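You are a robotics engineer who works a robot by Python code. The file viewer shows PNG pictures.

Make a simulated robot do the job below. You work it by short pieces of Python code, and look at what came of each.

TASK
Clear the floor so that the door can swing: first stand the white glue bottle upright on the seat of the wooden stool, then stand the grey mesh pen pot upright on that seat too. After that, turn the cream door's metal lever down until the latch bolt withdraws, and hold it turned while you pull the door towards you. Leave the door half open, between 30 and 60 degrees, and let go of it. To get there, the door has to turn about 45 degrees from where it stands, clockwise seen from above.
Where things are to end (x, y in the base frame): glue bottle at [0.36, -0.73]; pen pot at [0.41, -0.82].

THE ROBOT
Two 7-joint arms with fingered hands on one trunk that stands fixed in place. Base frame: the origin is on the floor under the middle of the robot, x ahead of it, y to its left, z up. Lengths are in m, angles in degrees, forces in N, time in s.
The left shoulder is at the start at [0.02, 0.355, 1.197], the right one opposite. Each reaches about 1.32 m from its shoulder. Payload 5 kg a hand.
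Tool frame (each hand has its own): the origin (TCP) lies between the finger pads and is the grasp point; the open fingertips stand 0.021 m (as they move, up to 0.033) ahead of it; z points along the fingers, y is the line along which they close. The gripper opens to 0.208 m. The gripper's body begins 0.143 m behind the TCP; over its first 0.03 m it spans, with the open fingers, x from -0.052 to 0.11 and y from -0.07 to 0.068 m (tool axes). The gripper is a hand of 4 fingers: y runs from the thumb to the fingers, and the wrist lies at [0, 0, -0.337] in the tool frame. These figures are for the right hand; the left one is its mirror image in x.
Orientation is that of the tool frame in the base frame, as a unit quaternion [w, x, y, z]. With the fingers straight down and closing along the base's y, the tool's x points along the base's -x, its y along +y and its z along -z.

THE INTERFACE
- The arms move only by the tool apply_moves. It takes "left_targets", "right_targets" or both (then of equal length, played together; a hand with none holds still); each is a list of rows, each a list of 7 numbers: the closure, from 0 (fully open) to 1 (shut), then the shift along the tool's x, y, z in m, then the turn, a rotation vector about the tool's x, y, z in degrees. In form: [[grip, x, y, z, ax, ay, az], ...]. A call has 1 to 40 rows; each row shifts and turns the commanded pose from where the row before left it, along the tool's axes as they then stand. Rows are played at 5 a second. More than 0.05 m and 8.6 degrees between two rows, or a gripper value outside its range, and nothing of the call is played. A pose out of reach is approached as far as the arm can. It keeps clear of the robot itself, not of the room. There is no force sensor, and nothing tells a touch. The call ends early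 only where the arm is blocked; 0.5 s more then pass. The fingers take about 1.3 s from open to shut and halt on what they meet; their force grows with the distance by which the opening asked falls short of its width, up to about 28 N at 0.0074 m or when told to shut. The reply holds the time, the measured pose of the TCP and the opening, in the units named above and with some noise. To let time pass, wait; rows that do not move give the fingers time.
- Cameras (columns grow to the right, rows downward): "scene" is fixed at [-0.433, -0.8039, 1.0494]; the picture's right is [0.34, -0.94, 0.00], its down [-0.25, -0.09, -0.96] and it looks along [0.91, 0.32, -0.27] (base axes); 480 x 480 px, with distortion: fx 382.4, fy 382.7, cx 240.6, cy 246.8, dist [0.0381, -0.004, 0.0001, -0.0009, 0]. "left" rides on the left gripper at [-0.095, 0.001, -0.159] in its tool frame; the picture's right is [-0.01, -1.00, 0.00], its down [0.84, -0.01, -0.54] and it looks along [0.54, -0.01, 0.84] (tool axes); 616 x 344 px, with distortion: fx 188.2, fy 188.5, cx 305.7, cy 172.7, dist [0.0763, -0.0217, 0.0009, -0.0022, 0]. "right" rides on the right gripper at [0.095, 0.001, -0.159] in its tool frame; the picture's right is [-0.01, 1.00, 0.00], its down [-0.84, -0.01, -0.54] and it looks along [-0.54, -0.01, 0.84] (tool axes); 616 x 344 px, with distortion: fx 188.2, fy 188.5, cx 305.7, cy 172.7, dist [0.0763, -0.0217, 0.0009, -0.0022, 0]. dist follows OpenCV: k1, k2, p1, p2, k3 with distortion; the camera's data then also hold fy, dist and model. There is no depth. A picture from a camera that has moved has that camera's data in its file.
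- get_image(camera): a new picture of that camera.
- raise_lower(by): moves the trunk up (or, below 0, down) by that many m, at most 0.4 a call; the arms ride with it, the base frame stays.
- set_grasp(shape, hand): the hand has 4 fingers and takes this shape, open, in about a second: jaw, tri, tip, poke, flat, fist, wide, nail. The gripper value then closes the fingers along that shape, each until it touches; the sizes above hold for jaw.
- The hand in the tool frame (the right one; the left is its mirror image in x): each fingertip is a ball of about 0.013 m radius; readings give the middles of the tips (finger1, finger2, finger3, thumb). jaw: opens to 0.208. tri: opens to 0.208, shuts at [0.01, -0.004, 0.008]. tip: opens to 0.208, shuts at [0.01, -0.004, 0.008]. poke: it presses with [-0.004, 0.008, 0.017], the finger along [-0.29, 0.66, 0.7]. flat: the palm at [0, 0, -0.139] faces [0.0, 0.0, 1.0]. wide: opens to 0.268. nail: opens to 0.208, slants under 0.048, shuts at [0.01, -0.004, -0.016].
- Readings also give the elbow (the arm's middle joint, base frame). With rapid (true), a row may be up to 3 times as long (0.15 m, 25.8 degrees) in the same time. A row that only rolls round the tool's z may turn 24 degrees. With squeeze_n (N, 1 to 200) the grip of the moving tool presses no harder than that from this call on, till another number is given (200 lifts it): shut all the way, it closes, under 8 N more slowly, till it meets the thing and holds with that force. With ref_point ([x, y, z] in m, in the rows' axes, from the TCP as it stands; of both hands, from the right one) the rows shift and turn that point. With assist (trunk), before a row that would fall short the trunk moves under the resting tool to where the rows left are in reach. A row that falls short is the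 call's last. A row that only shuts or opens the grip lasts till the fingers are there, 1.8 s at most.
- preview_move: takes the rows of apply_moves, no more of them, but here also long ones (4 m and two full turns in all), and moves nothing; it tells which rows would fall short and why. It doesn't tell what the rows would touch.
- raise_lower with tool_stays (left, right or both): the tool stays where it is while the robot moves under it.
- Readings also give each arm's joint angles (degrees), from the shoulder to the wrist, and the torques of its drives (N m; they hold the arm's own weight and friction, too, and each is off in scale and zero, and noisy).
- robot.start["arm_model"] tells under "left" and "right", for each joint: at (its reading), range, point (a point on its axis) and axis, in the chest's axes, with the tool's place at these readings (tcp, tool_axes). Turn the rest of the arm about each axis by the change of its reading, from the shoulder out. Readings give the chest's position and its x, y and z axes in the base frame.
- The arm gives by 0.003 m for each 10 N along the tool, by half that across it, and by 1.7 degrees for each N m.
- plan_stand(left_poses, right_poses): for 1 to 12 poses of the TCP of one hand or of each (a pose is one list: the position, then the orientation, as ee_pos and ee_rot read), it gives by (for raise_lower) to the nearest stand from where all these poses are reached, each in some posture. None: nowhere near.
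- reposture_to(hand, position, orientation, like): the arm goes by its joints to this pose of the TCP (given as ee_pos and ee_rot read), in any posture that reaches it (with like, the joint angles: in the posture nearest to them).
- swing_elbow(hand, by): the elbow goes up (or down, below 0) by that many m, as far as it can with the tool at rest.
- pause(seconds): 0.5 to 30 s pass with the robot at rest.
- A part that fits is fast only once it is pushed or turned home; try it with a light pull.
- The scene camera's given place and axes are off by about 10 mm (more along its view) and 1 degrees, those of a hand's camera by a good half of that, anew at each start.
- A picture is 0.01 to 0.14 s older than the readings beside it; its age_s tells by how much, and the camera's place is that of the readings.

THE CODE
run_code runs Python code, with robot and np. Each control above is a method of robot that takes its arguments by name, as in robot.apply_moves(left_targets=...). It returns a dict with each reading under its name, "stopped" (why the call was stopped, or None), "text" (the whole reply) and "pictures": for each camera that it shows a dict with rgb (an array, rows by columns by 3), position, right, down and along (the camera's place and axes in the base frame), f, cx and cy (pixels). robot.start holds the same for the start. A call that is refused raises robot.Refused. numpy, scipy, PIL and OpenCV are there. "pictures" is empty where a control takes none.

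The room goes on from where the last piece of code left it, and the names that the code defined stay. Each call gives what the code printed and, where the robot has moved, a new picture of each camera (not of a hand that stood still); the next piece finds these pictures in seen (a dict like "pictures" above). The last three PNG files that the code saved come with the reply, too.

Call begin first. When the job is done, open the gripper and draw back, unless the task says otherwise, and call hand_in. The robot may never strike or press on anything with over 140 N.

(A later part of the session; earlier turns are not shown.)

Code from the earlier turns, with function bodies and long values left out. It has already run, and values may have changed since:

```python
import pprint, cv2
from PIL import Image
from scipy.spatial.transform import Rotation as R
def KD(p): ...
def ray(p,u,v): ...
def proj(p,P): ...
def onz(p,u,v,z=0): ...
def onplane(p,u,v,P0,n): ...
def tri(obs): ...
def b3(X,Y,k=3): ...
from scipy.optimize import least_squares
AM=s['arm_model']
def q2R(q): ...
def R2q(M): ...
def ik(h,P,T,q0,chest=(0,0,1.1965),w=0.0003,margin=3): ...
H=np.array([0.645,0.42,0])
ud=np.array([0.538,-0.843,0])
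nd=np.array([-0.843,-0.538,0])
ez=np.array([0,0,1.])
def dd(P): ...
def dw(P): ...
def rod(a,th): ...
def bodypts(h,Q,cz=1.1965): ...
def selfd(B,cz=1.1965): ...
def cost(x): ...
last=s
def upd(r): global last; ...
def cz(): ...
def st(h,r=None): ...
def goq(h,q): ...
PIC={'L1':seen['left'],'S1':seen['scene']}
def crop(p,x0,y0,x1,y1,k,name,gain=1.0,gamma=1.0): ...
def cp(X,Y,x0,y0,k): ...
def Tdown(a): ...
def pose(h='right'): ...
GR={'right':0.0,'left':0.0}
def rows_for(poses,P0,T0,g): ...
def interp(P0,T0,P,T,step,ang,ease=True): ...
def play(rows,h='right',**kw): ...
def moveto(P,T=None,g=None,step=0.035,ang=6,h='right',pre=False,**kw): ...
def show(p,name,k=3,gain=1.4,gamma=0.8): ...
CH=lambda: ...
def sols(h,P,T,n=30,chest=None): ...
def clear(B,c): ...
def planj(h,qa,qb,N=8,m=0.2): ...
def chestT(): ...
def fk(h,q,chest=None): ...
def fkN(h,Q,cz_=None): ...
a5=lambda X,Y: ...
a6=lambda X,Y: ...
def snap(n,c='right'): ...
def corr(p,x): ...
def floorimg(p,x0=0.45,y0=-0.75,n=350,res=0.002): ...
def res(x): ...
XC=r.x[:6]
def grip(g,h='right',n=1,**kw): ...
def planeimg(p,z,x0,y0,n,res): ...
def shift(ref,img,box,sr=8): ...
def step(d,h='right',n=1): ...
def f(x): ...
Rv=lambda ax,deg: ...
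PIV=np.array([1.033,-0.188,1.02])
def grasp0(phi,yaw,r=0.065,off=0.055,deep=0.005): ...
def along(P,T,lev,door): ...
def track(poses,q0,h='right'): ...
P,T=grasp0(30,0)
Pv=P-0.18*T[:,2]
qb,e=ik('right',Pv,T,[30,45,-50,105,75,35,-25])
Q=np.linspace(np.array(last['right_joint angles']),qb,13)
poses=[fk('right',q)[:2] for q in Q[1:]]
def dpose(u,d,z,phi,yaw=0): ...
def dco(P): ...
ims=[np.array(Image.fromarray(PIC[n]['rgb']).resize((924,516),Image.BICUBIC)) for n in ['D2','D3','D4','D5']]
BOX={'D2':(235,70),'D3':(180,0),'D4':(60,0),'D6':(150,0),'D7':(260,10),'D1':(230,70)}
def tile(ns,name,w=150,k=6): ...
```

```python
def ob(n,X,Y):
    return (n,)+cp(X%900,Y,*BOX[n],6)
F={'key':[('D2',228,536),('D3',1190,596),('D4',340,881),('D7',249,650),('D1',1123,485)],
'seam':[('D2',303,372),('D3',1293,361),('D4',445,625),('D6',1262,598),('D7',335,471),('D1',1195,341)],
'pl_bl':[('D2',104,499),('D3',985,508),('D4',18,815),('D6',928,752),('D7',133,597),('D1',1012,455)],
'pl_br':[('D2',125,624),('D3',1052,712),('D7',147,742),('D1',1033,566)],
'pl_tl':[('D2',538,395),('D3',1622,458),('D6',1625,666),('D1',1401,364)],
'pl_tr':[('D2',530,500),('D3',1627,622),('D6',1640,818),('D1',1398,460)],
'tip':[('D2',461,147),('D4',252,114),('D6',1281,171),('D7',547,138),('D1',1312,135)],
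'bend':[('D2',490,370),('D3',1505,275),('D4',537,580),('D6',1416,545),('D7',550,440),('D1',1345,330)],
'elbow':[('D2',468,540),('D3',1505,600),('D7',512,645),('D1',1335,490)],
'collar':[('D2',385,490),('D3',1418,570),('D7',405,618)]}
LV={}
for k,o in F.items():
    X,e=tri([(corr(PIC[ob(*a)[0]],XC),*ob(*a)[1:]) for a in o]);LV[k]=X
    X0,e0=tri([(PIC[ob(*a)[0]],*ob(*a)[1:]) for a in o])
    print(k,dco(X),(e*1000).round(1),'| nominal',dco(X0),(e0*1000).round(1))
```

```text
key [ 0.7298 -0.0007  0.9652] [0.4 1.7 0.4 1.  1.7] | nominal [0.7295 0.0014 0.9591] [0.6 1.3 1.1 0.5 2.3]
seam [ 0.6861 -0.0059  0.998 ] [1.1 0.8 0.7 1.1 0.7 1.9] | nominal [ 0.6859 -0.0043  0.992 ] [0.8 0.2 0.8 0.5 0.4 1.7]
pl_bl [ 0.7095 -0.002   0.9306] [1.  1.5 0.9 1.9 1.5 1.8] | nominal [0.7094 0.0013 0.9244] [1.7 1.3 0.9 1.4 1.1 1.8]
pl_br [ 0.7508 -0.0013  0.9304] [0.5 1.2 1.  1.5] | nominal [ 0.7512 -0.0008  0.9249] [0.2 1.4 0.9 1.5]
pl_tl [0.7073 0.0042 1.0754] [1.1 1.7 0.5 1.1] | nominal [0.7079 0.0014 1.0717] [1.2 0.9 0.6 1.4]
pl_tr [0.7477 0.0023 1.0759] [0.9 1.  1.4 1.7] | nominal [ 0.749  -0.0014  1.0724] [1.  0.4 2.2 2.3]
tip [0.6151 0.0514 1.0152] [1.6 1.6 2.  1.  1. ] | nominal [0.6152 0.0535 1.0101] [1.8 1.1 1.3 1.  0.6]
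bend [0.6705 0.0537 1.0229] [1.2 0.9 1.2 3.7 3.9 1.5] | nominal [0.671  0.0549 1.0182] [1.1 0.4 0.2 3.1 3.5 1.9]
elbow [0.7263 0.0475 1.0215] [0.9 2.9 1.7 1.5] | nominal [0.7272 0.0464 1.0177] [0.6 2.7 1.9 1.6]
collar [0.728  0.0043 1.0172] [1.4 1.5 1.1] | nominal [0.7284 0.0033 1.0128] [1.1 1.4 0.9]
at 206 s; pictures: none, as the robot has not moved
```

```python
moveto(*dpose(0.68,0.20,0.95,30),step=0.035)
for n,a in [('H1',(0.45,0.20,1.02,25,50)),('H2',(0.17,0.18,1.04,25,42))]:
    t=moveto(*dpose(*a),step=0.04,pre=True)
    if not t.startswith('every'): print(t);break
    moveto(*dpose(*a),step=0.04);upd(robot.pause(seconds=0.6));snap(n)
    print(proj(corr(PIC[n],XC),[H+[0,0,z] for z in (0.25,1.05,1.75)]))
show(PIC['H1'],'a.png',3,1.3,0.85);show(PIC['H2'],'b.png',3,1.3,0.85)
```

```text
err [-0.0011 -0.0021 -0.0001] 0.54
right t 207.4 pos [0.8411, -0.2629, 0.9499] rot [0.418, 0.244, 0.438, 0.757] open 0.1143 q [28.5, 43.8, -55.8, 92.1, 58.6, 42.4, -10.8] elbow [0.2227, -0.6848, 0.9029] cz 1.237
err [-0.0008  0.0031 -0.002 ] 0.26
right t 210.1 pos [0.7177, -0.0639, 1.018] rot [0.054, 0.034, 0.538, 0.841] open 0.1143 q [58.3, 43.3, -85.5, 89.0, 27.4, 53.9, 41.8] elbow [0.3576, -0.6775, 1.03] cz 1.2362
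[[8480.3591 1603.7193]
 [ 231.2416   27.3427]
 [ 426.6936   30.8058]]
err [ 0.0004 -0.0032  0.0025] 0.28
right t 213.2 pos [0.5851, 0.1766, 1.0425] rot [0.112, 0.073, 0.531, 0.837] open 0.1143 q [39.8, 27.0, -71.7, 108.0, 37.8, 20.2, 9.2] elbow [0.3286, -0.5544, 0.8843] cz 1.2374
[[446996.0264 -37936.6544]
 [   251.249     105.35  ]
 [   471.2552     75.9218]]
at 214 s; pictures: scene, right, a.png, b.png
```

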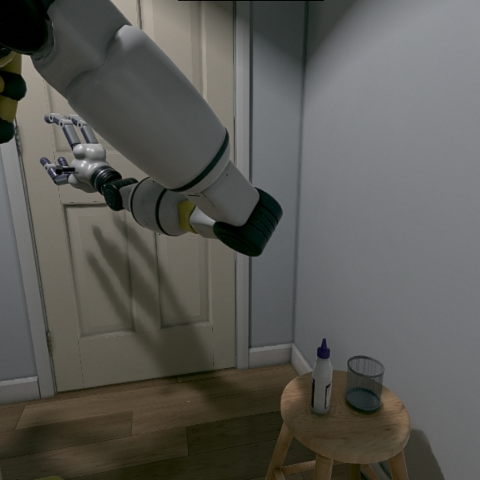

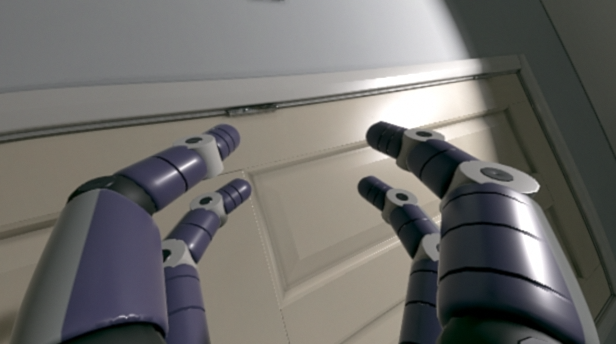

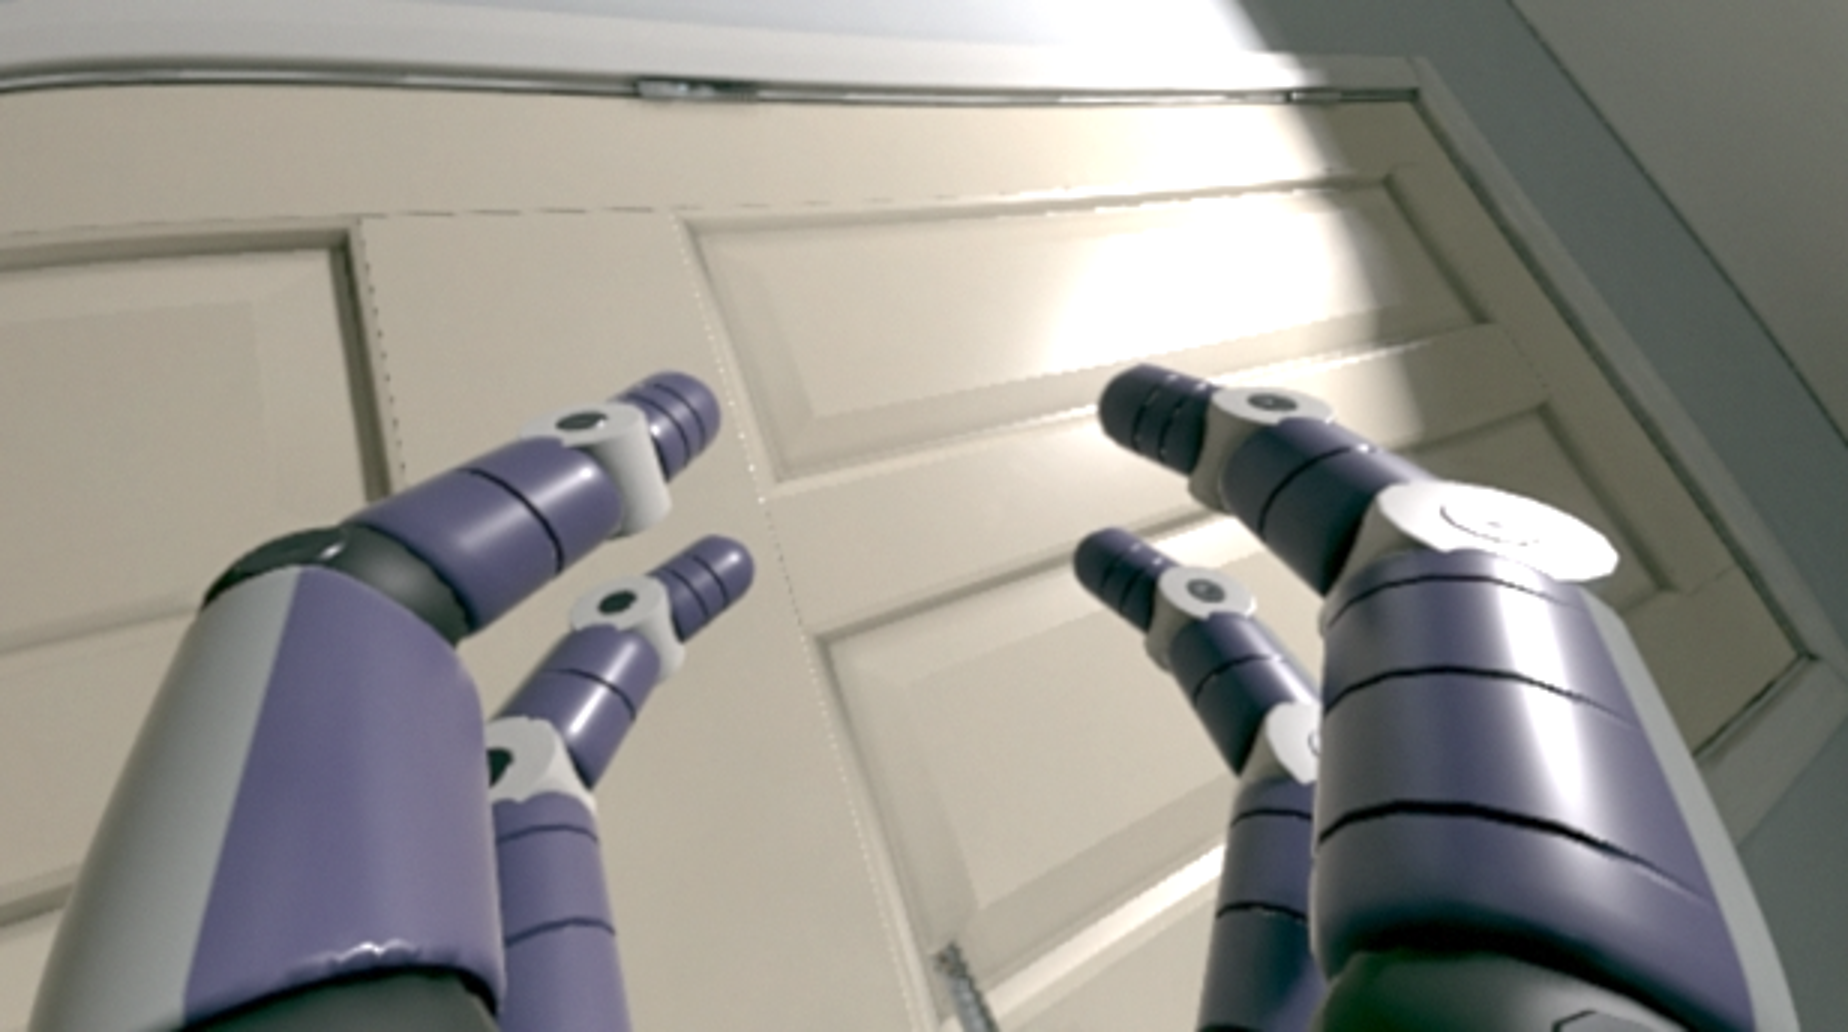

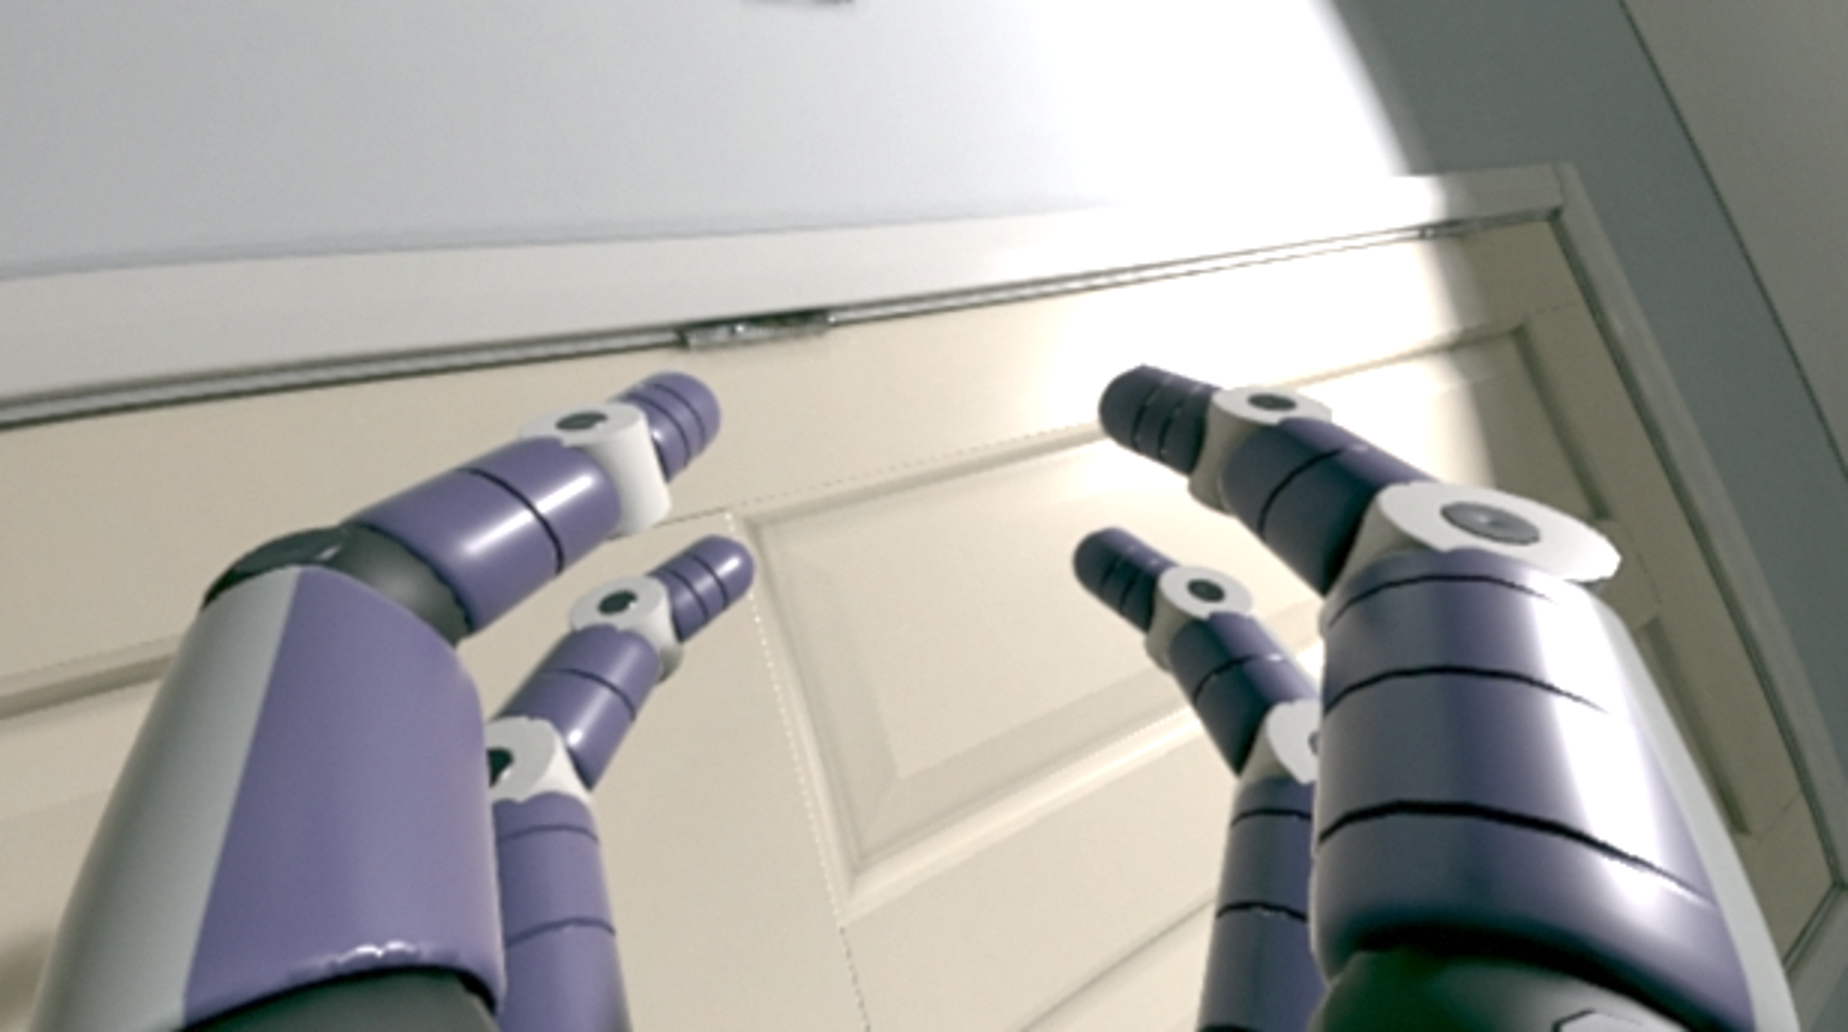

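```python
for nm,a,b in [('hinge bottom',(640,88),(683,338)),('hinge top',(757,92),(828,322)),('panel corner',(675,212),(727,508)),('panel corner2',(763,500),(841,922)),('top hinge',(1290,96),(1422,234))]:
    X,e=tri([(corr(PIC['H1'],XC),*b3(*a)),(corr(PIC['H2'],XC),*b3(*b))]);X0,e0=tri([(PIC['H1'],*b3(*a)),(PIC['H2'],*b3(*b))])
    print(nm,dco(X),e,dco(X0),e0)
C=corr(PIC['P3'],XC)
for X,Y in [(390,525),(600,521),(840,513)]: print('door bottom',dco(onz(C,*b3(X,Y,2),0.008)))
crop(PIC['H1'],200,10,270,50,14,'a.png',1.2);crop(PIC['H2'],215,90,285,130,14,'b.png',1.2)
```

```text
hinge bottom [0.0091 0.0011 1.0058] [0.0016 0.0016] [0.0132 0.0098 0.9966] [0.0005 0.0005]
hinge top [0.0107 0.0029 1.0962] [0.0008 0.0008] [0.0147 0.0119 1.0856] [0.0008 0.0008]
panel corner [ 0.1154 -0.0095  1.0028] [0.0017 0.0017] [ 0.1176 -0.0032  0.9951] [0.0002 0.0002]
panel corner2 [ 0.3574 -0.0066  1.0011] [0.0002 0.0002] [ 0.3581 -0.006   0.9968] [0.0018 0.0018]
top hinge [0.0069 0.001  1.7584] [0.0011 0.0011] [0.0021 0.0024 1.7392] [0.0022 0.0022]
door bottom [0.5024 0.     0.008 ]
door bottom [ 0.3108 -0.0094  0.008 ]
door bottom [ 0.087  -0.0034  0.008 ]
at 214 s; pictures: a.png, b.png
```

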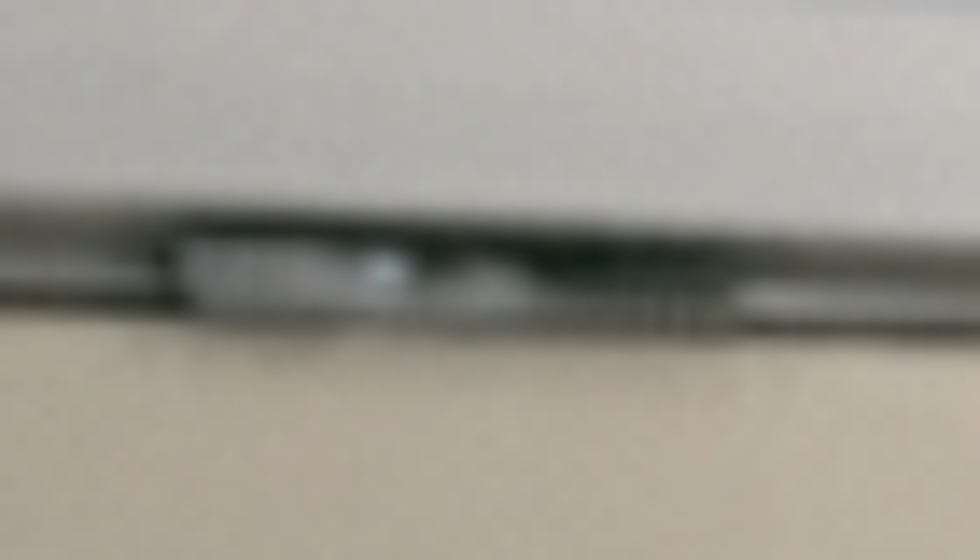

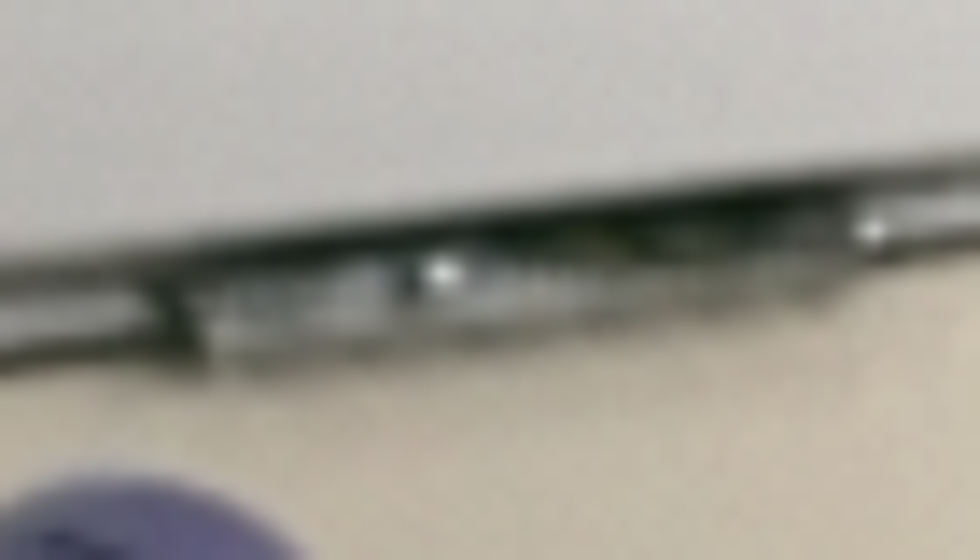

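```python
HG=H+0.010*ud+0.002*nd;PIV=H+0.7285*ud+1.0185*ez
def along(P,T,lev,door):
    A=Rv(nd,lev);P=PIV+A@(P-PIV);T=A@T
    A=Rv(ez,-door);return HG+A@(P-HG),A@T
PHI=31
TG=Rv(nd,3.0)@Rv(ud,PHI)@np.stack([-ud,ez,-nd],1)
BAR=H+(0.7285-0.062)*ud+0.052*nd+1.020*ez
PG=BAR+0.004*TG[:,2]
moveto(*dpose(0.50,0.20,0.98,28,20),step=0.04)
moveto(PG+0.14*nd-0.03*ez,TG,step=0.04)
CMD=pose();LOG=[]
def log(tag=''):
    LOG.append(dict(tag=tag,cmd=(CMD[0].copy(),CMD[1].copy()),meas=pose(),q=np.array(last['right_joint angles']),tau=np.array(last['right_joint torques']),chest=chestT(),tips=np.array(last['right_fingertips']),op=last['right_opening']))
def cplay(poses,tag='',**kw):
    global CMD
    r=play(rows_for(poses,*CMD,GR['right']),**kw);CMD=poses[-1]
    log(tag);P,T=pose()
    if np.linalg.norm(P-CMD[0])>0.012 or r.get('stopped'): print('!! off by',P-CMD[0],r['text'][-400:]);raise RuntimeError('off')
    return r
def cmove(P,T,step=0.03,ang=5,tag='',**kw): return cplay(interp(*CMD,np.array(P),T,step,ang),tag,**kw)
grip(0.76,squeeze_n=200)
for l in [0,10,20,30,40,45,30,15,0]:
    P,T=along(PG,TG,l,0);cmove(P+0.12*nd,T,tag='free');print(l,last['right_joint angles'],last['right_joint torques'],((pose()[0]-CMD[0])*1000).round(1))
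```

```text
err [-0.0014  0.0011 -0.0012] 0.29
right t 216.6 pos [0.744, -0.108, 0.9788] rot [0.276, 0.163, 0.488, 0.812] open 0.1143 q [29.8, 41.9, -58.4, 100.1, 40.3, 35.1, 7.3] elbow [0.2356, -0.6767, 0.8968] cz 1.2384
err [ 0.0004  0.0005 -0.001 ] 0.45
right t 218.6 pos [0.845, -0.2427, 0.9911] rot [0.429, 0.213, 0.444, 0.757] open 0.1143 q [24.6, 39.9, -45.2, 93.9, 47.0, 35.1, -6.1] elbow [0.2116, -0.6609, 0.8774] cz 1.2378
open 0.0493 tips [[0.0291, 0.0375, 0.0079], [-0.0291, 0.0383, 0.0092], [-0.0285, -0.037, 0.0075], [0.0301, -0.0364, 0.0082]]
0 [25.8, 38.1, -43.0, 95.2, 48.8, 30.5, -7.7] [44.96, 17.39, 24.39, 19.35, -0.12, 4.18, 0.12] [0.5 0.5 2.1]
10 [29.1, 40.6, -47.0, 92.0, 41.9, 33.8, -7.4] [46.99, 18.76, 26.65, 17.66, 0.38, 4.24, 0.12] [ 0.2 -0.6  0.8]
20 [32.7, 42.9, -50.9, 89.0, 35.3, 36.5, -7.1] [47.86, 20.29, 27.27, 16.64, 0.84, 3.91, 0.18] [-0.6  0.1  2. ]
30 [36.0, 44.6, -54.1, 86.0, 28.8, 38.9, -7.9] [49.18, 21.21, 28.82, 15.31, 1.48, 3.75, 0.18] [-0.9 -0.1  2.9]
40 [39.9, 46.4, -58.1, 83.7, 24.1, 40.3, -9.9] [50.89, 21.57, 28.94, 13.7, 1.79, 3.43, -0.02] [-0.8 -0.2  1.8]
45 [41.8, 47.0, -59.7, 82.1, 20.9, 41.5, -10.1] [51.05, 21.85, 29.22, 12.69, 1.91, 3.46, 0.0] [-0.7 -1.4  1.9]
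30 [36.7, 44.8, -54.9, 85.8, 29.4, 39.1, -7.9] [49.14, 20.29, 28.11, 14.02, 1.48, 3.92, -0.03] [ 0.4 -0.8  2.5]
15 [30.9, 41.9, -49.1, 90.6, 38.6, 35.2, -7.0] [47.71, 19.19, 27.46, 17.66, 0.46, 4.14, 0.1] [-2.4 -0.4  2.2]
0 [26.2, 38.5, -43.4, 95.4, 49.5, 30.7, -7.8] [44.99, 17.93, 25.08, 19.67, -0.34, 4.02, 0.09] [ 1.5 -1.1  2.7]
at 231 s; pictures: scene, right
```

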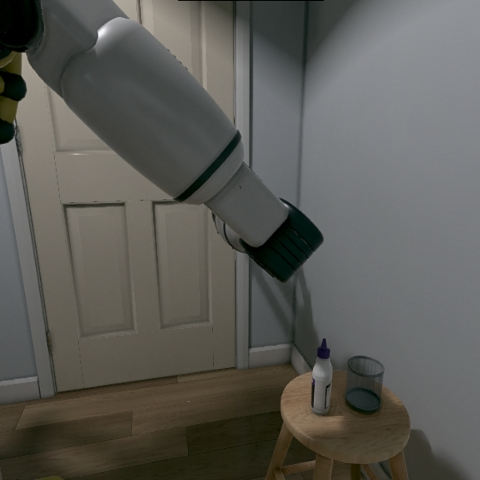

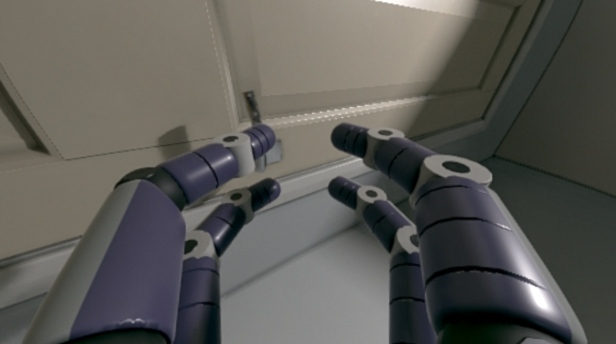

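```python
for L in [35,45]:
    poses=[along(PG,TG,l,12) for l in (0,L/2,L)]+[along(PG,TG,L,d) for d in np.arange(15,48.1,3)]
    print(L,robot.preview_move(right_targets=rows_for(poses,*CMD,GR['right']))['text'])
    poses=[along(PG,TG,l,12) for l in (0,L/2,L)]+[along(PG,TG,L,d) for d in np.arange(15,45.1,3)]+[along(PG,TG,l,45) for l in np.linspace(L,0,6)[1:]]+[along(PG-k*TG[:,2],TG,0,45) for k in (0.03,0.06,0.09)]
    print(L,robot.preview_move(right_targets=rows_for(poses,*CMD,GR['right']))['text'])
```

```text
35 every row is in reach
right fingertips at the last pose, as now bent (base frame): [[0.427, -0.168, 1.002], [0.416, -0.213, 1.038], [0.441, -0.262, 0.986], [0.454, -0.216, 0.951]]
35 every row is in reach
right fingertips at the last pose, as now bent (base frame): [[0.381, -0.17, 1.016], [0.369, -0.227, 1.02], [0.405, -0.238, 0.954], [0.419, -0.181, 0.952]]
45 every row is in reach
right fingertips at the last pose, as now bent (base frame): [[0.426, -0.174, 0.985], [0.416, -0.212, 1.028], [0.439, -0.269, 0.984], [0.451, -0.23, 0.941]]
45 every row is in reach
right fingertips at the last pose, as now bent (base frame): [[0.381, -0.171, 1.016], [0.369, -0.227, 1.019], [0.405, -0.239, 0.953], [0.418, -0.181, 0.952]]
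at 231 s; pictures: scene
```

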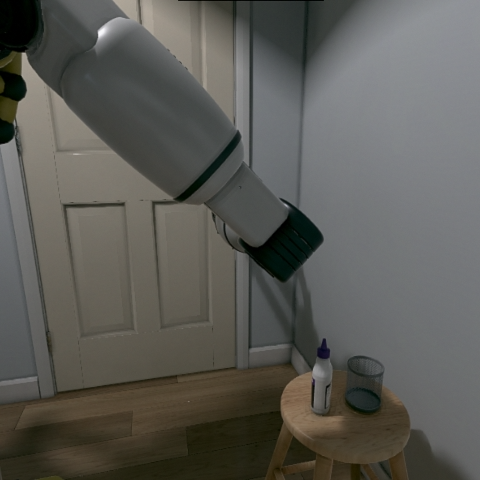

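```python
def arc(l0,d0,l1,d1,ls=3.,ds=1.5,P=None,T=None):
    n=max(1,int(np.ceil(max(abs(l1-l0)/ls,abs(d1-d0)/ds))))
    w=np.r_[0.5,np.ones(n-1),0.5] if n>2 else np.ones(n);ts=np.cumsum(w)/w.sum()
    return [along(PG if P is None else P,TG if T is None else T,l0+(l1-l0)*t,d0+(d1-d0)*t) for t in ts]
cmove(*along(PG,TG,0,12),tag='free')
cur=(0,12)
for nx in [(38,12),(38,18),(38,24),(38,30),(38,35),(38,40),(38,45),(20,45),(0,45),(0,30),(0,12)]:
    cplay(arc(*cur,*nx,ls=5,ds=2.2),tag='free');cur=nx
    print(nx,last['right_joint angles'],last['right_joint torques'],((pose()[0]-CMD[0])*1000).round(1),last['right_elbow'],last['chest position'][2])
    if nx==(38,45): show(snap('x','scene'),'a.png',2,1.2,0.9)
```

```text
(38, 12) [25.3, 43.4, -43.9, 96.8, 36.3, 26.2, -31.9] [43.2, 21.35, 26.79, 17.55, 0.38, 4.25, 0.03] [ 1.  -0.3  2.2] [0.2101, -0.6887, 0.8995] 1.2373
(38, 18) [9.6, 41.3, -30.3, 109.0, 39.3, 18.7, -43.9] [36.31, 25.6, 23.14, 20.83, -0.03, 4.48, 0.27] [-0.3  1.   2.5] [0.1165, -0.6793, 0.8541] 1.2373
(38, 24) [-4.8, 35.1, -19.6, 119.4, 42.1, 13.2, -56.1] [24.01, 20.63, 18.34, 23.68, -0.35, 4.25, -0.05] [-1.9  1.6  2.8] [0.0164, -0.6392, 0.8088] 1.2373
(38, 30) [-16.6, 27.3, -13.4, 127.2, 38.4, 10.9, -62.8] [15.31, 14.69, 12.27, 25.02, -0.46, 4.16, 0.0] [ 1.2 -0.3  2.8] [-0.074, -0.5811, 0.7921] 1.2373
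(38, 35) [-25.8, 20.1, -11.7, 133.0, 34.3, 10.4, -67.8] [8.43, 12.59, 7.72, 26.55, -0.48, 4.22, 0.16] [-0.1  0.6  1.6] [-0.1586, -0.5231, 0.7877] 1.2373
(38, 40) [-34.0, 14.0, -13.3, 136.8, 29.5, 13.4, -72.4] [0.71, 3.11, 3.19, 27.16, -0.58, 3.9, 0.07] [1.9 1.5 1.4] [-0.2282, -0.4702, 0.8072] 1.2373
(38, 45) [-42.2, 9.6, -17.6, 139.4, 26.0, 18.9, -78.5] [-6.43, 0.75, -0.2, 27.66, -0.93, 3.78, 0.04] [1.5 2.7 3.9] [-0.2935, -0.431, 0.8419] 1.2372
(20, 45) [-39.4, 5.5, -23.2, 135.8, 29.2, 28.2, -72.0] [-5.0, -2.32, -2.87, 26.33, -1.51, 2.9, 0.05] [-0.6  2.8  3.7] [-0.2767, -0.3914, 0.8231] 1.2372
(0, 45) [-36.5, 0.3, -28.8, 133.4, 34.1, 36.3, -65.5] [-4.49, -7.55, -5.41, 25.53, -2.58, 2.02, 0.18] [1.9 2.4 3.4] [-0.2571, -0.339, 0.8101] 1.2372
(0, 30) [-17.0, 7.2, -16.4, 126.3, 46.2, 18.5, -53.3] [14.83, 0.75, 2.11, 26.35, -1.16, 2.85, 0.17] [ 0.5 -0.9  2.1] [-0.0954, -0.4077, 0.7404] 1.2377
(0, 12) [12.9, 25.0, -27.9, 102.9, 51.8, 21.3, -29.8] [39.99, 9.8, 16.58, 23.47, -0.71, 3.85, 0.06] [-0.6 -0.4 -0.7] [0.1602, -0.5542, 0.7887] 1.237
at 249 s; pictures: scene, right, a.png
```

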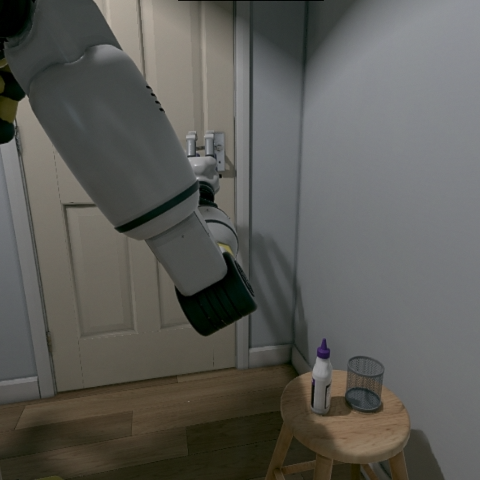

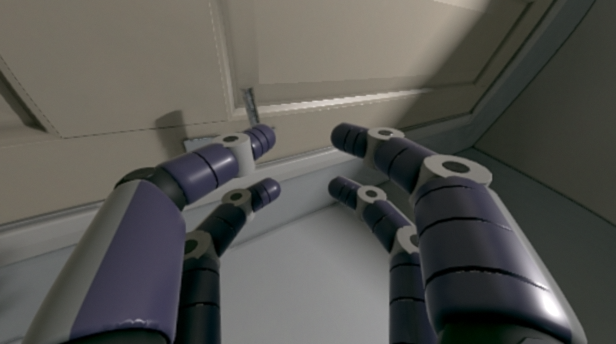

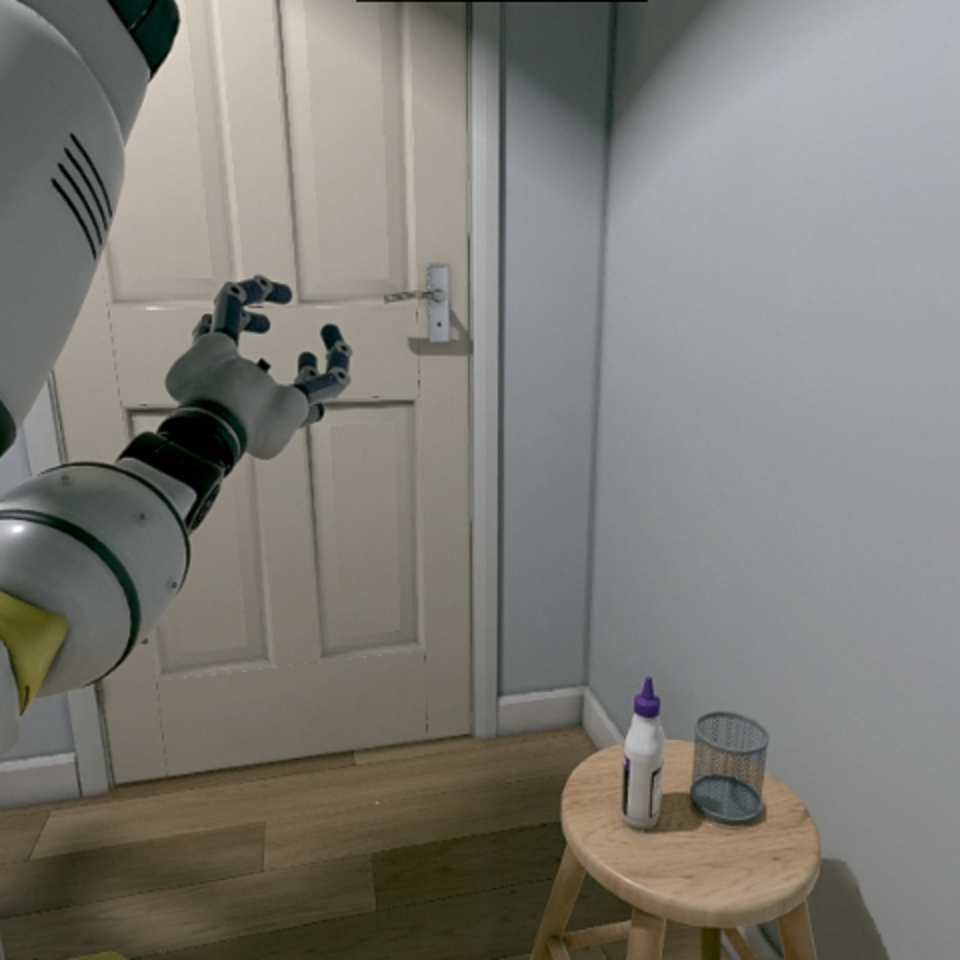

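```python
def kin(q,chest):
    c,A=chest;m=AM['right'];Rm=A.copy();t=c.copy();pts=[];ax=[]
    for i in range(7):
        a=np.array(m['axis'][i]);a=a/np.linalg.norm(a);p=np.array(m['point'][i])
        pts.append(Rm@p+t);ax.append(Rm@a);Ri=R.from_rotvec(a*np.radians(q[i]-m['at'][i])).as_matrix()
        t=t+Rm@(p-Ri@p);Rm=Rm@Ri
    return np.array(pts),np.array(ax),Rm@np.array(m['tcp'])+t,Rm@np.array(m['tool_axes']).T
def greg(e):
    pts,ax,p,T=kin(e['q'],e['chest']);cols=[]
    for pt,n in [(pts[2],3),(pts[3],3),(pts[4],4),(pts[5],5),(p-0.2*T[:,2],7),(p-0.2*T[:,2]+0.05*T[:,0],7)]:
        cols.append([np.cross(ax[j],pt-pts[j])[2]*9.81 if j<n else 0 for j in range(7)])
    return np.array(cols).T
FR=[e for e in LOG if e['tag']=='free'];Gs=np.array([greg(e) for e in FR]);Ts=np.array([e['tau'] for e in FR]);sig=np.array([1,1,.8,.8,.15,.15,.1])
rg_=least_squares(lambda x:np.r_[((Gs@x[:6]*(1+x[6:13])+x[13:]-Ts)/sig).ravel(),x[6:13]/0.05,x[13:]/sig/1.5,x[:6]/10],np.zeros(20));GX=rg_.x
print(GX.round(2),(rg_.fun[:Ts.size].reshape(-1,7)*sig).std(0))
def wrench(e=None):
    e=e or LOG[-1];pts,ax,p,T=kin(e['q'],e['chest'])
    d=(e['tau']-greg(e)@GX[:6]*(1+GX[6:13])-GX[13:])/(1+GX[6:13])
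    J=np.hstack([np.cross(ax,p-pts),ax])
    A=np.vstack([J/sig[:,None],np.hstack([np.zeros((3,3)),np.eye(3)/1.0])])
    w=np.linalg.lstsq(A,np.r_[d/sig,0,0,0],rcond=None)[0];return w   # force and torque the hand puts on the world
print(np.array([wrench(e) for e in FR]).std(0))
def resync():
    global CMD
    FR=[e for e in LOG if e['tag']=='free']
    rv=np.mean([R.from_matrix(e['meas'][1]@e['cmd'][1].T).as_rotvec() for e in FR],0);A=R.from_rotvec(rv).as_matrix()
    t=np.mean([e['meas'][0]-A@e['cmd'][0] for e in FR],0);print('offset',np.degrees(rv),A@CMD[0]+t-CMD[0])
    CMD=(A@CMD[0]+t,A@CMD[1])
    for e in LOG: e['cmd']=(A@e['cmd'][0]+t,A@e['cmd'][1])
resync()
cmove(PG-0.09*TG[:,2],TG,tag='free')
cmove(PG-0.045*TG[:,2],TG,step=0.015,tag='free');upd(robot.pause(seconds=0.5));snap('G1')
print(dco(pose()[0]),dco(CMD[0]),wrench())
def overlay(p,name,pts,k=5,box=(208,60,408,250),gain=1.3):
    a=(255*np.clip(p['rgb']/255.*gain,0,1)).astype(np.uint8);x0,y0,x1,y1=box
    im=np.array(Image.fromarray(a).crop(box).resize(((x1-x0)*k,(y1-y0)*k),Image.BICUBIC))
    for u,v in proj(corr(p,XC),pts): cv2.circle(im,(int((u-x0+.5)*k),int((v-y0+.5)*k)),4,(255,0,0),-1)
    Image.fromarray(im).save(name)
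KP=[LV[k] for k in ['tip','bend','elbow','collar','key','pl_bl','pl_br','pl_tl','pl_tr']]
overlay(PIC['G1'],'a.png',KP)
```

```text
[-10.5    6.7    4.06   0.01   3.45   0.28  -0.05   0.04   0.03  -0.02   0.04  -0.04   0.     0.46   1.65   1.17  -0.07  -0.18  -0.01  -0.02] [0.6245 1.0707 0.3709 0.3637 0.0898 0.0961 0.0784]
[1.0265 0.9883 0.5962 0.2452 0.2729 0.4162]
offset [ 0.3464  0.3314 -0.4067] [ 0.0003 -0.0005  0.0018]
[0.6671 0.0877 0.9999] [0.6677 0.0872 0.9989] [-1.0957  0.6971 -0.035   0.1506  0.337  -0.5013]
at 253 s; pictures: scene, right, a.png
```

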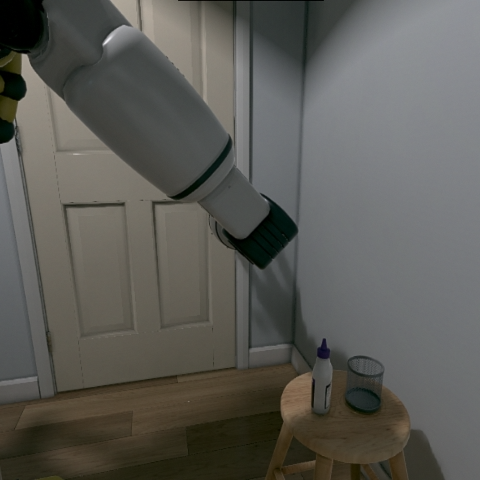

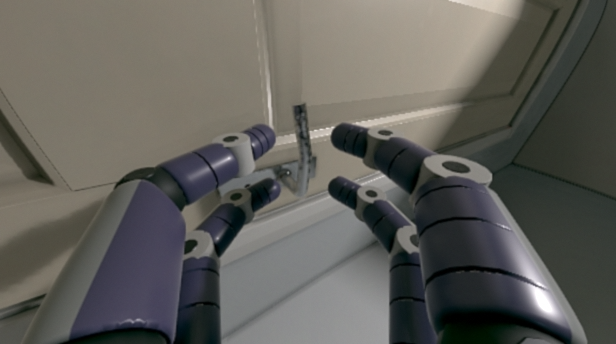

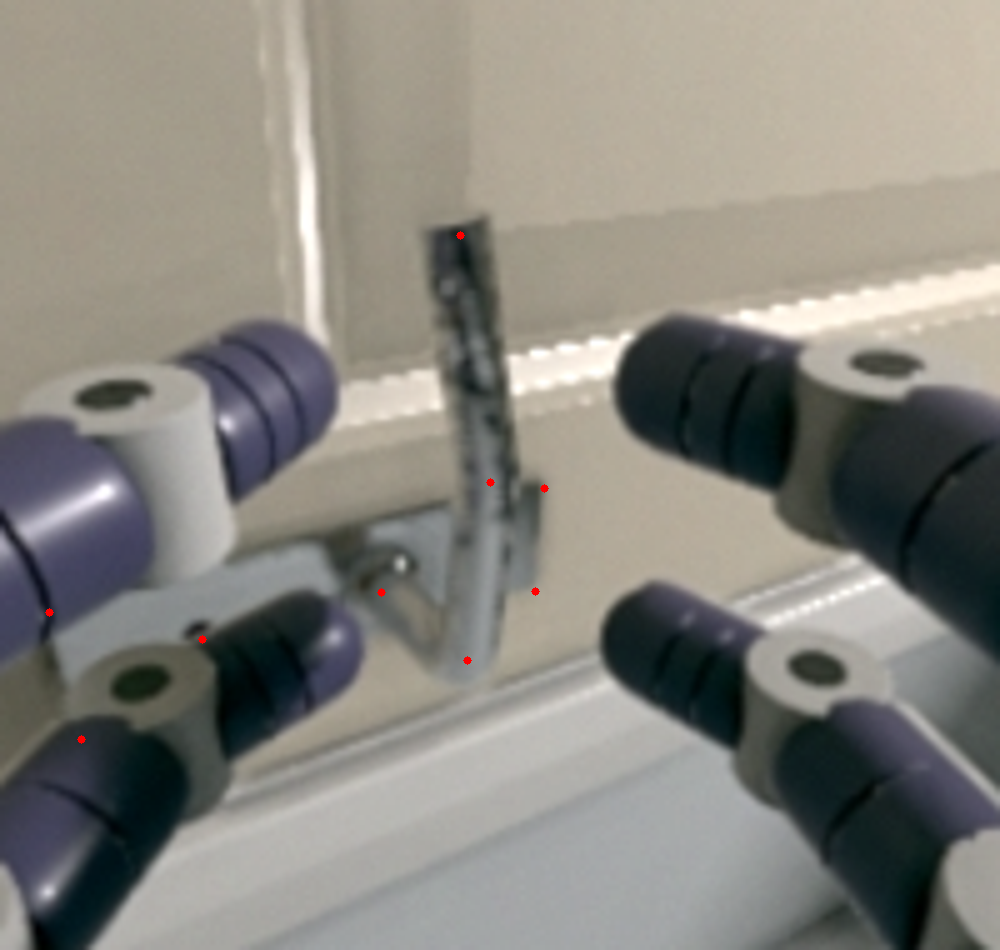

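```python
def fdoor(w,door=0):
    A=Rv(ez,-door);return np.array([w[:3]@(A@ud),w[:3]@(A@nd),w[2]]).round(1)
for k in [0.02,0.008,0.0]:
    cmove(PG-k*TG[:,2],TG,step=0.008);w=wrench();print(k,dco(pose()[0]),fdoor(w),last['right_fingertips'])
    if np.linalg.norm(w[:3])>6: break
upd(robot.pause(seconds=0.5));snap('G2');overlay(PIC['G2'],'a.png',KP)
```

```text
0.02 [0.6656 0.0679 1.0102] [-1.1 -0.7  0. ] [[0.0291, 0.0375, 0.0079], [-0.0291, 0.0383, 0.0092], [-0.0296, -0.0383, 0.0077], [0.0295, -0.0373, 0.0091]]
0.008 [0.6668 0.0554 1.0173] [-1.  -0.3  0.5] [[0.0291, 0.0375, 0.0079], [-0.0291, 0.0383, 0.0092], [-0.0296, -0.0383, 0.0077], [0.0295, -0.0373, 0.0091]]
0.0 [0.6659 0.0495 1.0213] [-0.2  0.4  0.9] [[0.0291, 0.0375, 0.0079], [-0.0291, 0.0383, 0.0092], [-0.0296, -0.0383, 0.0077], [0.0295, -0.0373, 0.0091]]
at 257 s; pictures: scene, right, a.png
```

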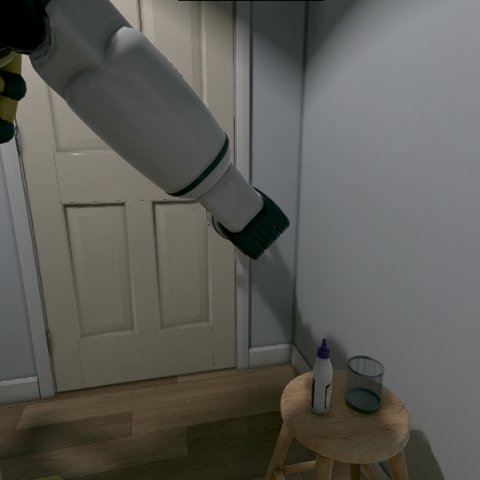

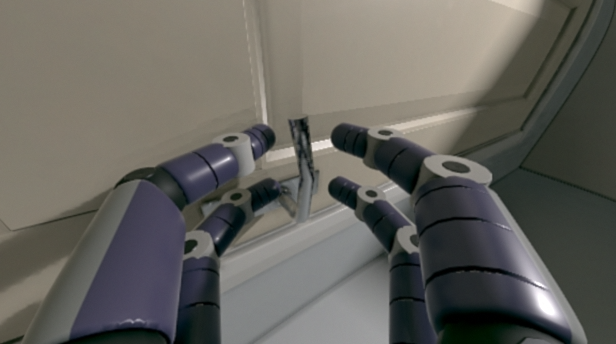

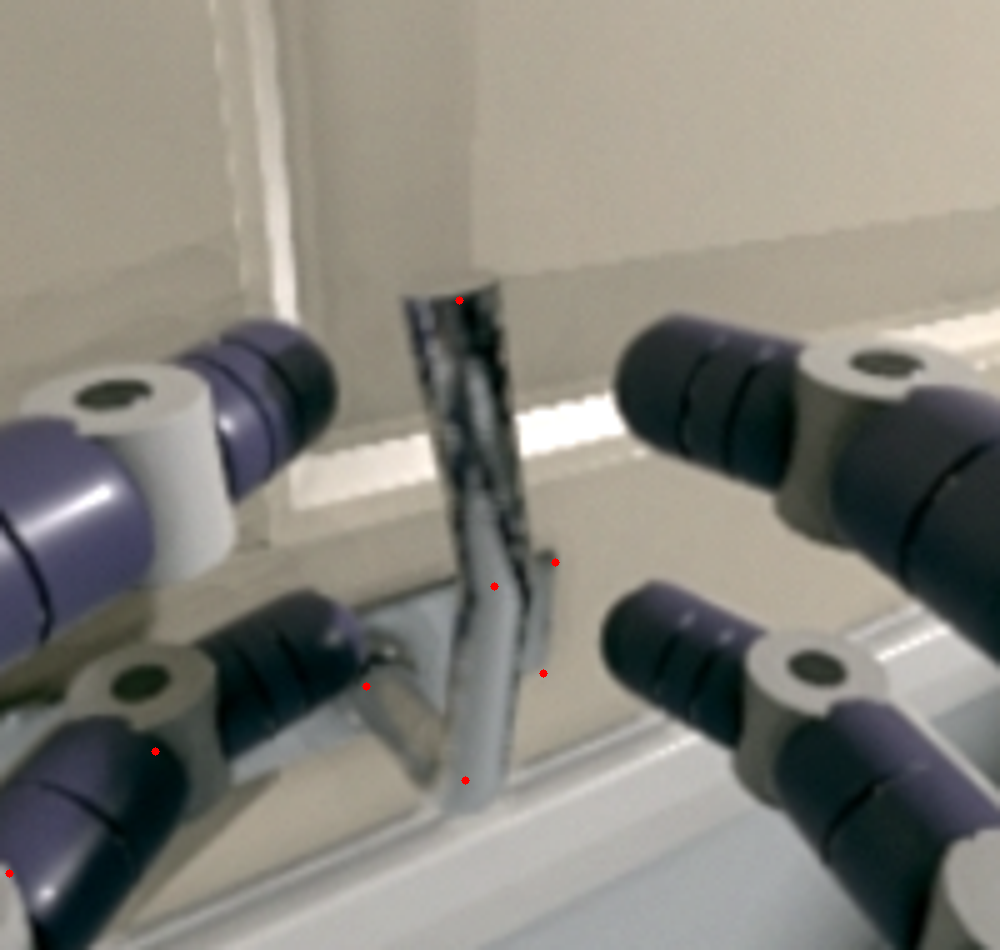

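```python
grip(0.9,n=4);log();print(fdoor(wrench()))
grip(1.0,n=5);upd(robot.pause(seconds=0.8));log();w=wrench();print(fdoor(w),w[3:],dco(pose()[0]),dco(CMD[0]),last['right_fingertips'],last['right_opening'])
snap('G3');overlay(PIC['G3'],'a.png',KP)
```

```text
open 0.0181 tips [[0.0292, 0.0176, 0.0061], [-0.0293, 0.016, 0.005], [-0.0295, -0.0154, 0.0061], [0.0299, -0.0194, 0.0068]]
[-0.4  1.8 -1.6]
open 0.0143 tips [[0.0286, 0.0069, 0.0022], [-0.0291, 0.005, 0.0019], [-0.029, -0.0044, 0.0016], [0.0301, -0.0132, 0.0046]]
[-1.  22.9 -6.2] [ 0.032   0.7103 -0.2852] [0.6654 0.0405 1.0269] [0.6665 0.0486 1.0221] [[0.029, 0.0054, 0.0046], [-0.0282, 0.004, 0.0029], [-0.0288, -0.0048, 0.0044], [0.0307, -0.0137, 0.005]] 0.0066
at 261 s; pictures: scene, right, a.png
```

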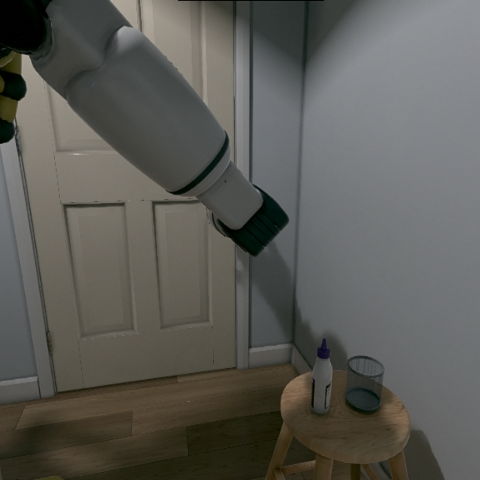

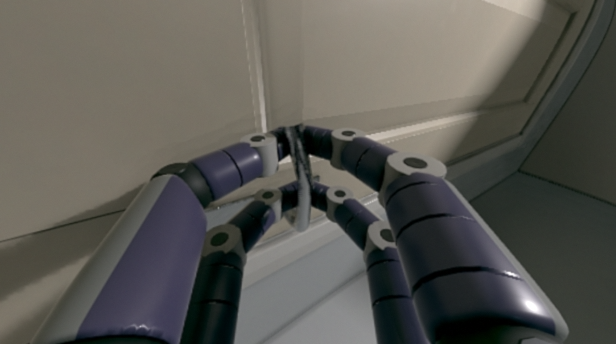

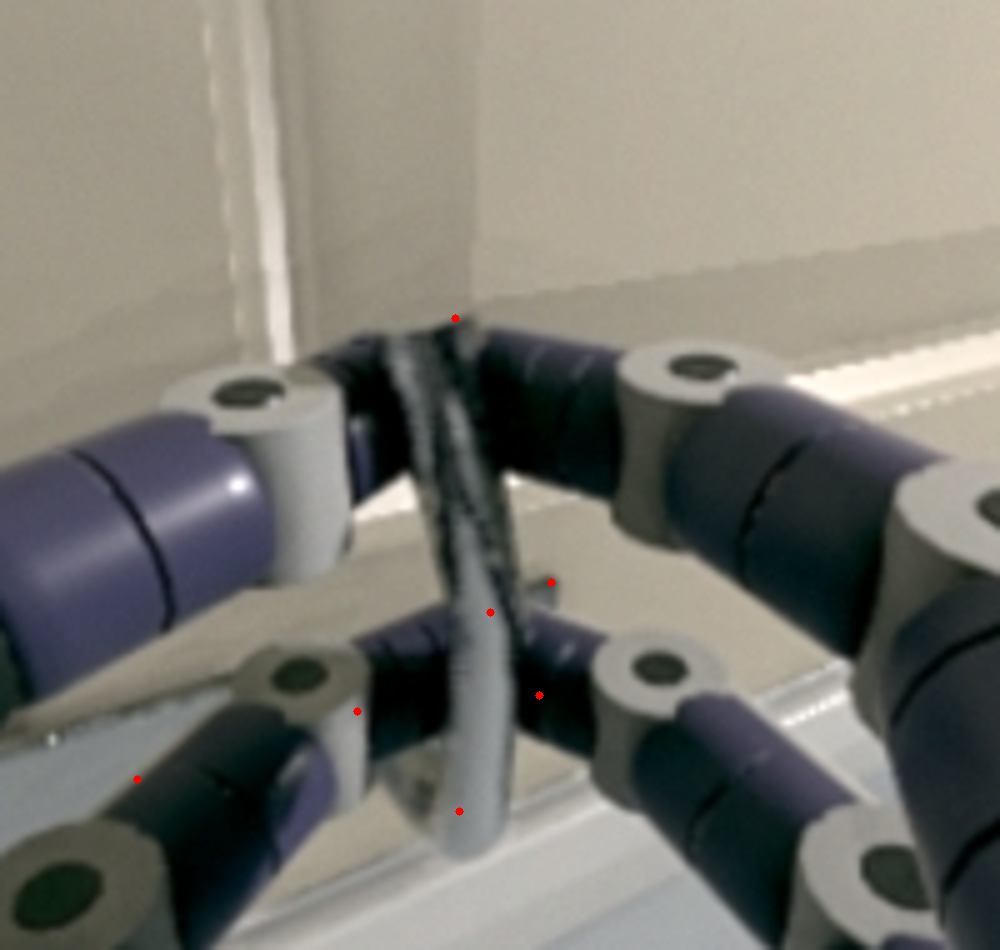

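```python
for k in range(4):
    PG=PG+0.003*TG[:,2];cmove(PG,TG);upd(robot.pause(seconds=0.5));log();w=wrench()
    print(fdoor(w),w[3:].round(2),dco(pose()[0]),dco(CMD[0]),last['right_fingertips'],last['right_opening'])
    if fdoor(w)[1]<7: break
snap('G4');overlay(PIC['G4'],'a.png',KP)
```

```text
[ 1.2 13.6 -5.1] [ 0.17 -0.27  0.39] [0.6659 0.0414 1.0262] [0.6664 0.046  1.0236] [[0.029, 0.0054, 0.0046], [-0.0294, 0.0052, 0.0041], [-0.0289, -0.005, 0.0057], [0.0305, -0.0129, 0.0073]] 0.0045
[ 0.3  4.8 -1.4] [ 0.06 -0.04 -0.01] [0.6663 0.0427 1.0257] [0.6663 0.0434 1.0251] [[0.0287, 0.0075, 0.0061], [-0.0287, 0.0094, 0.0072], [-0.0289, -0.0112, 0.007], [0.029, -0.0125, 0.0077]] 0.0018
at 263 s; pictures: scene, right, a.png
```

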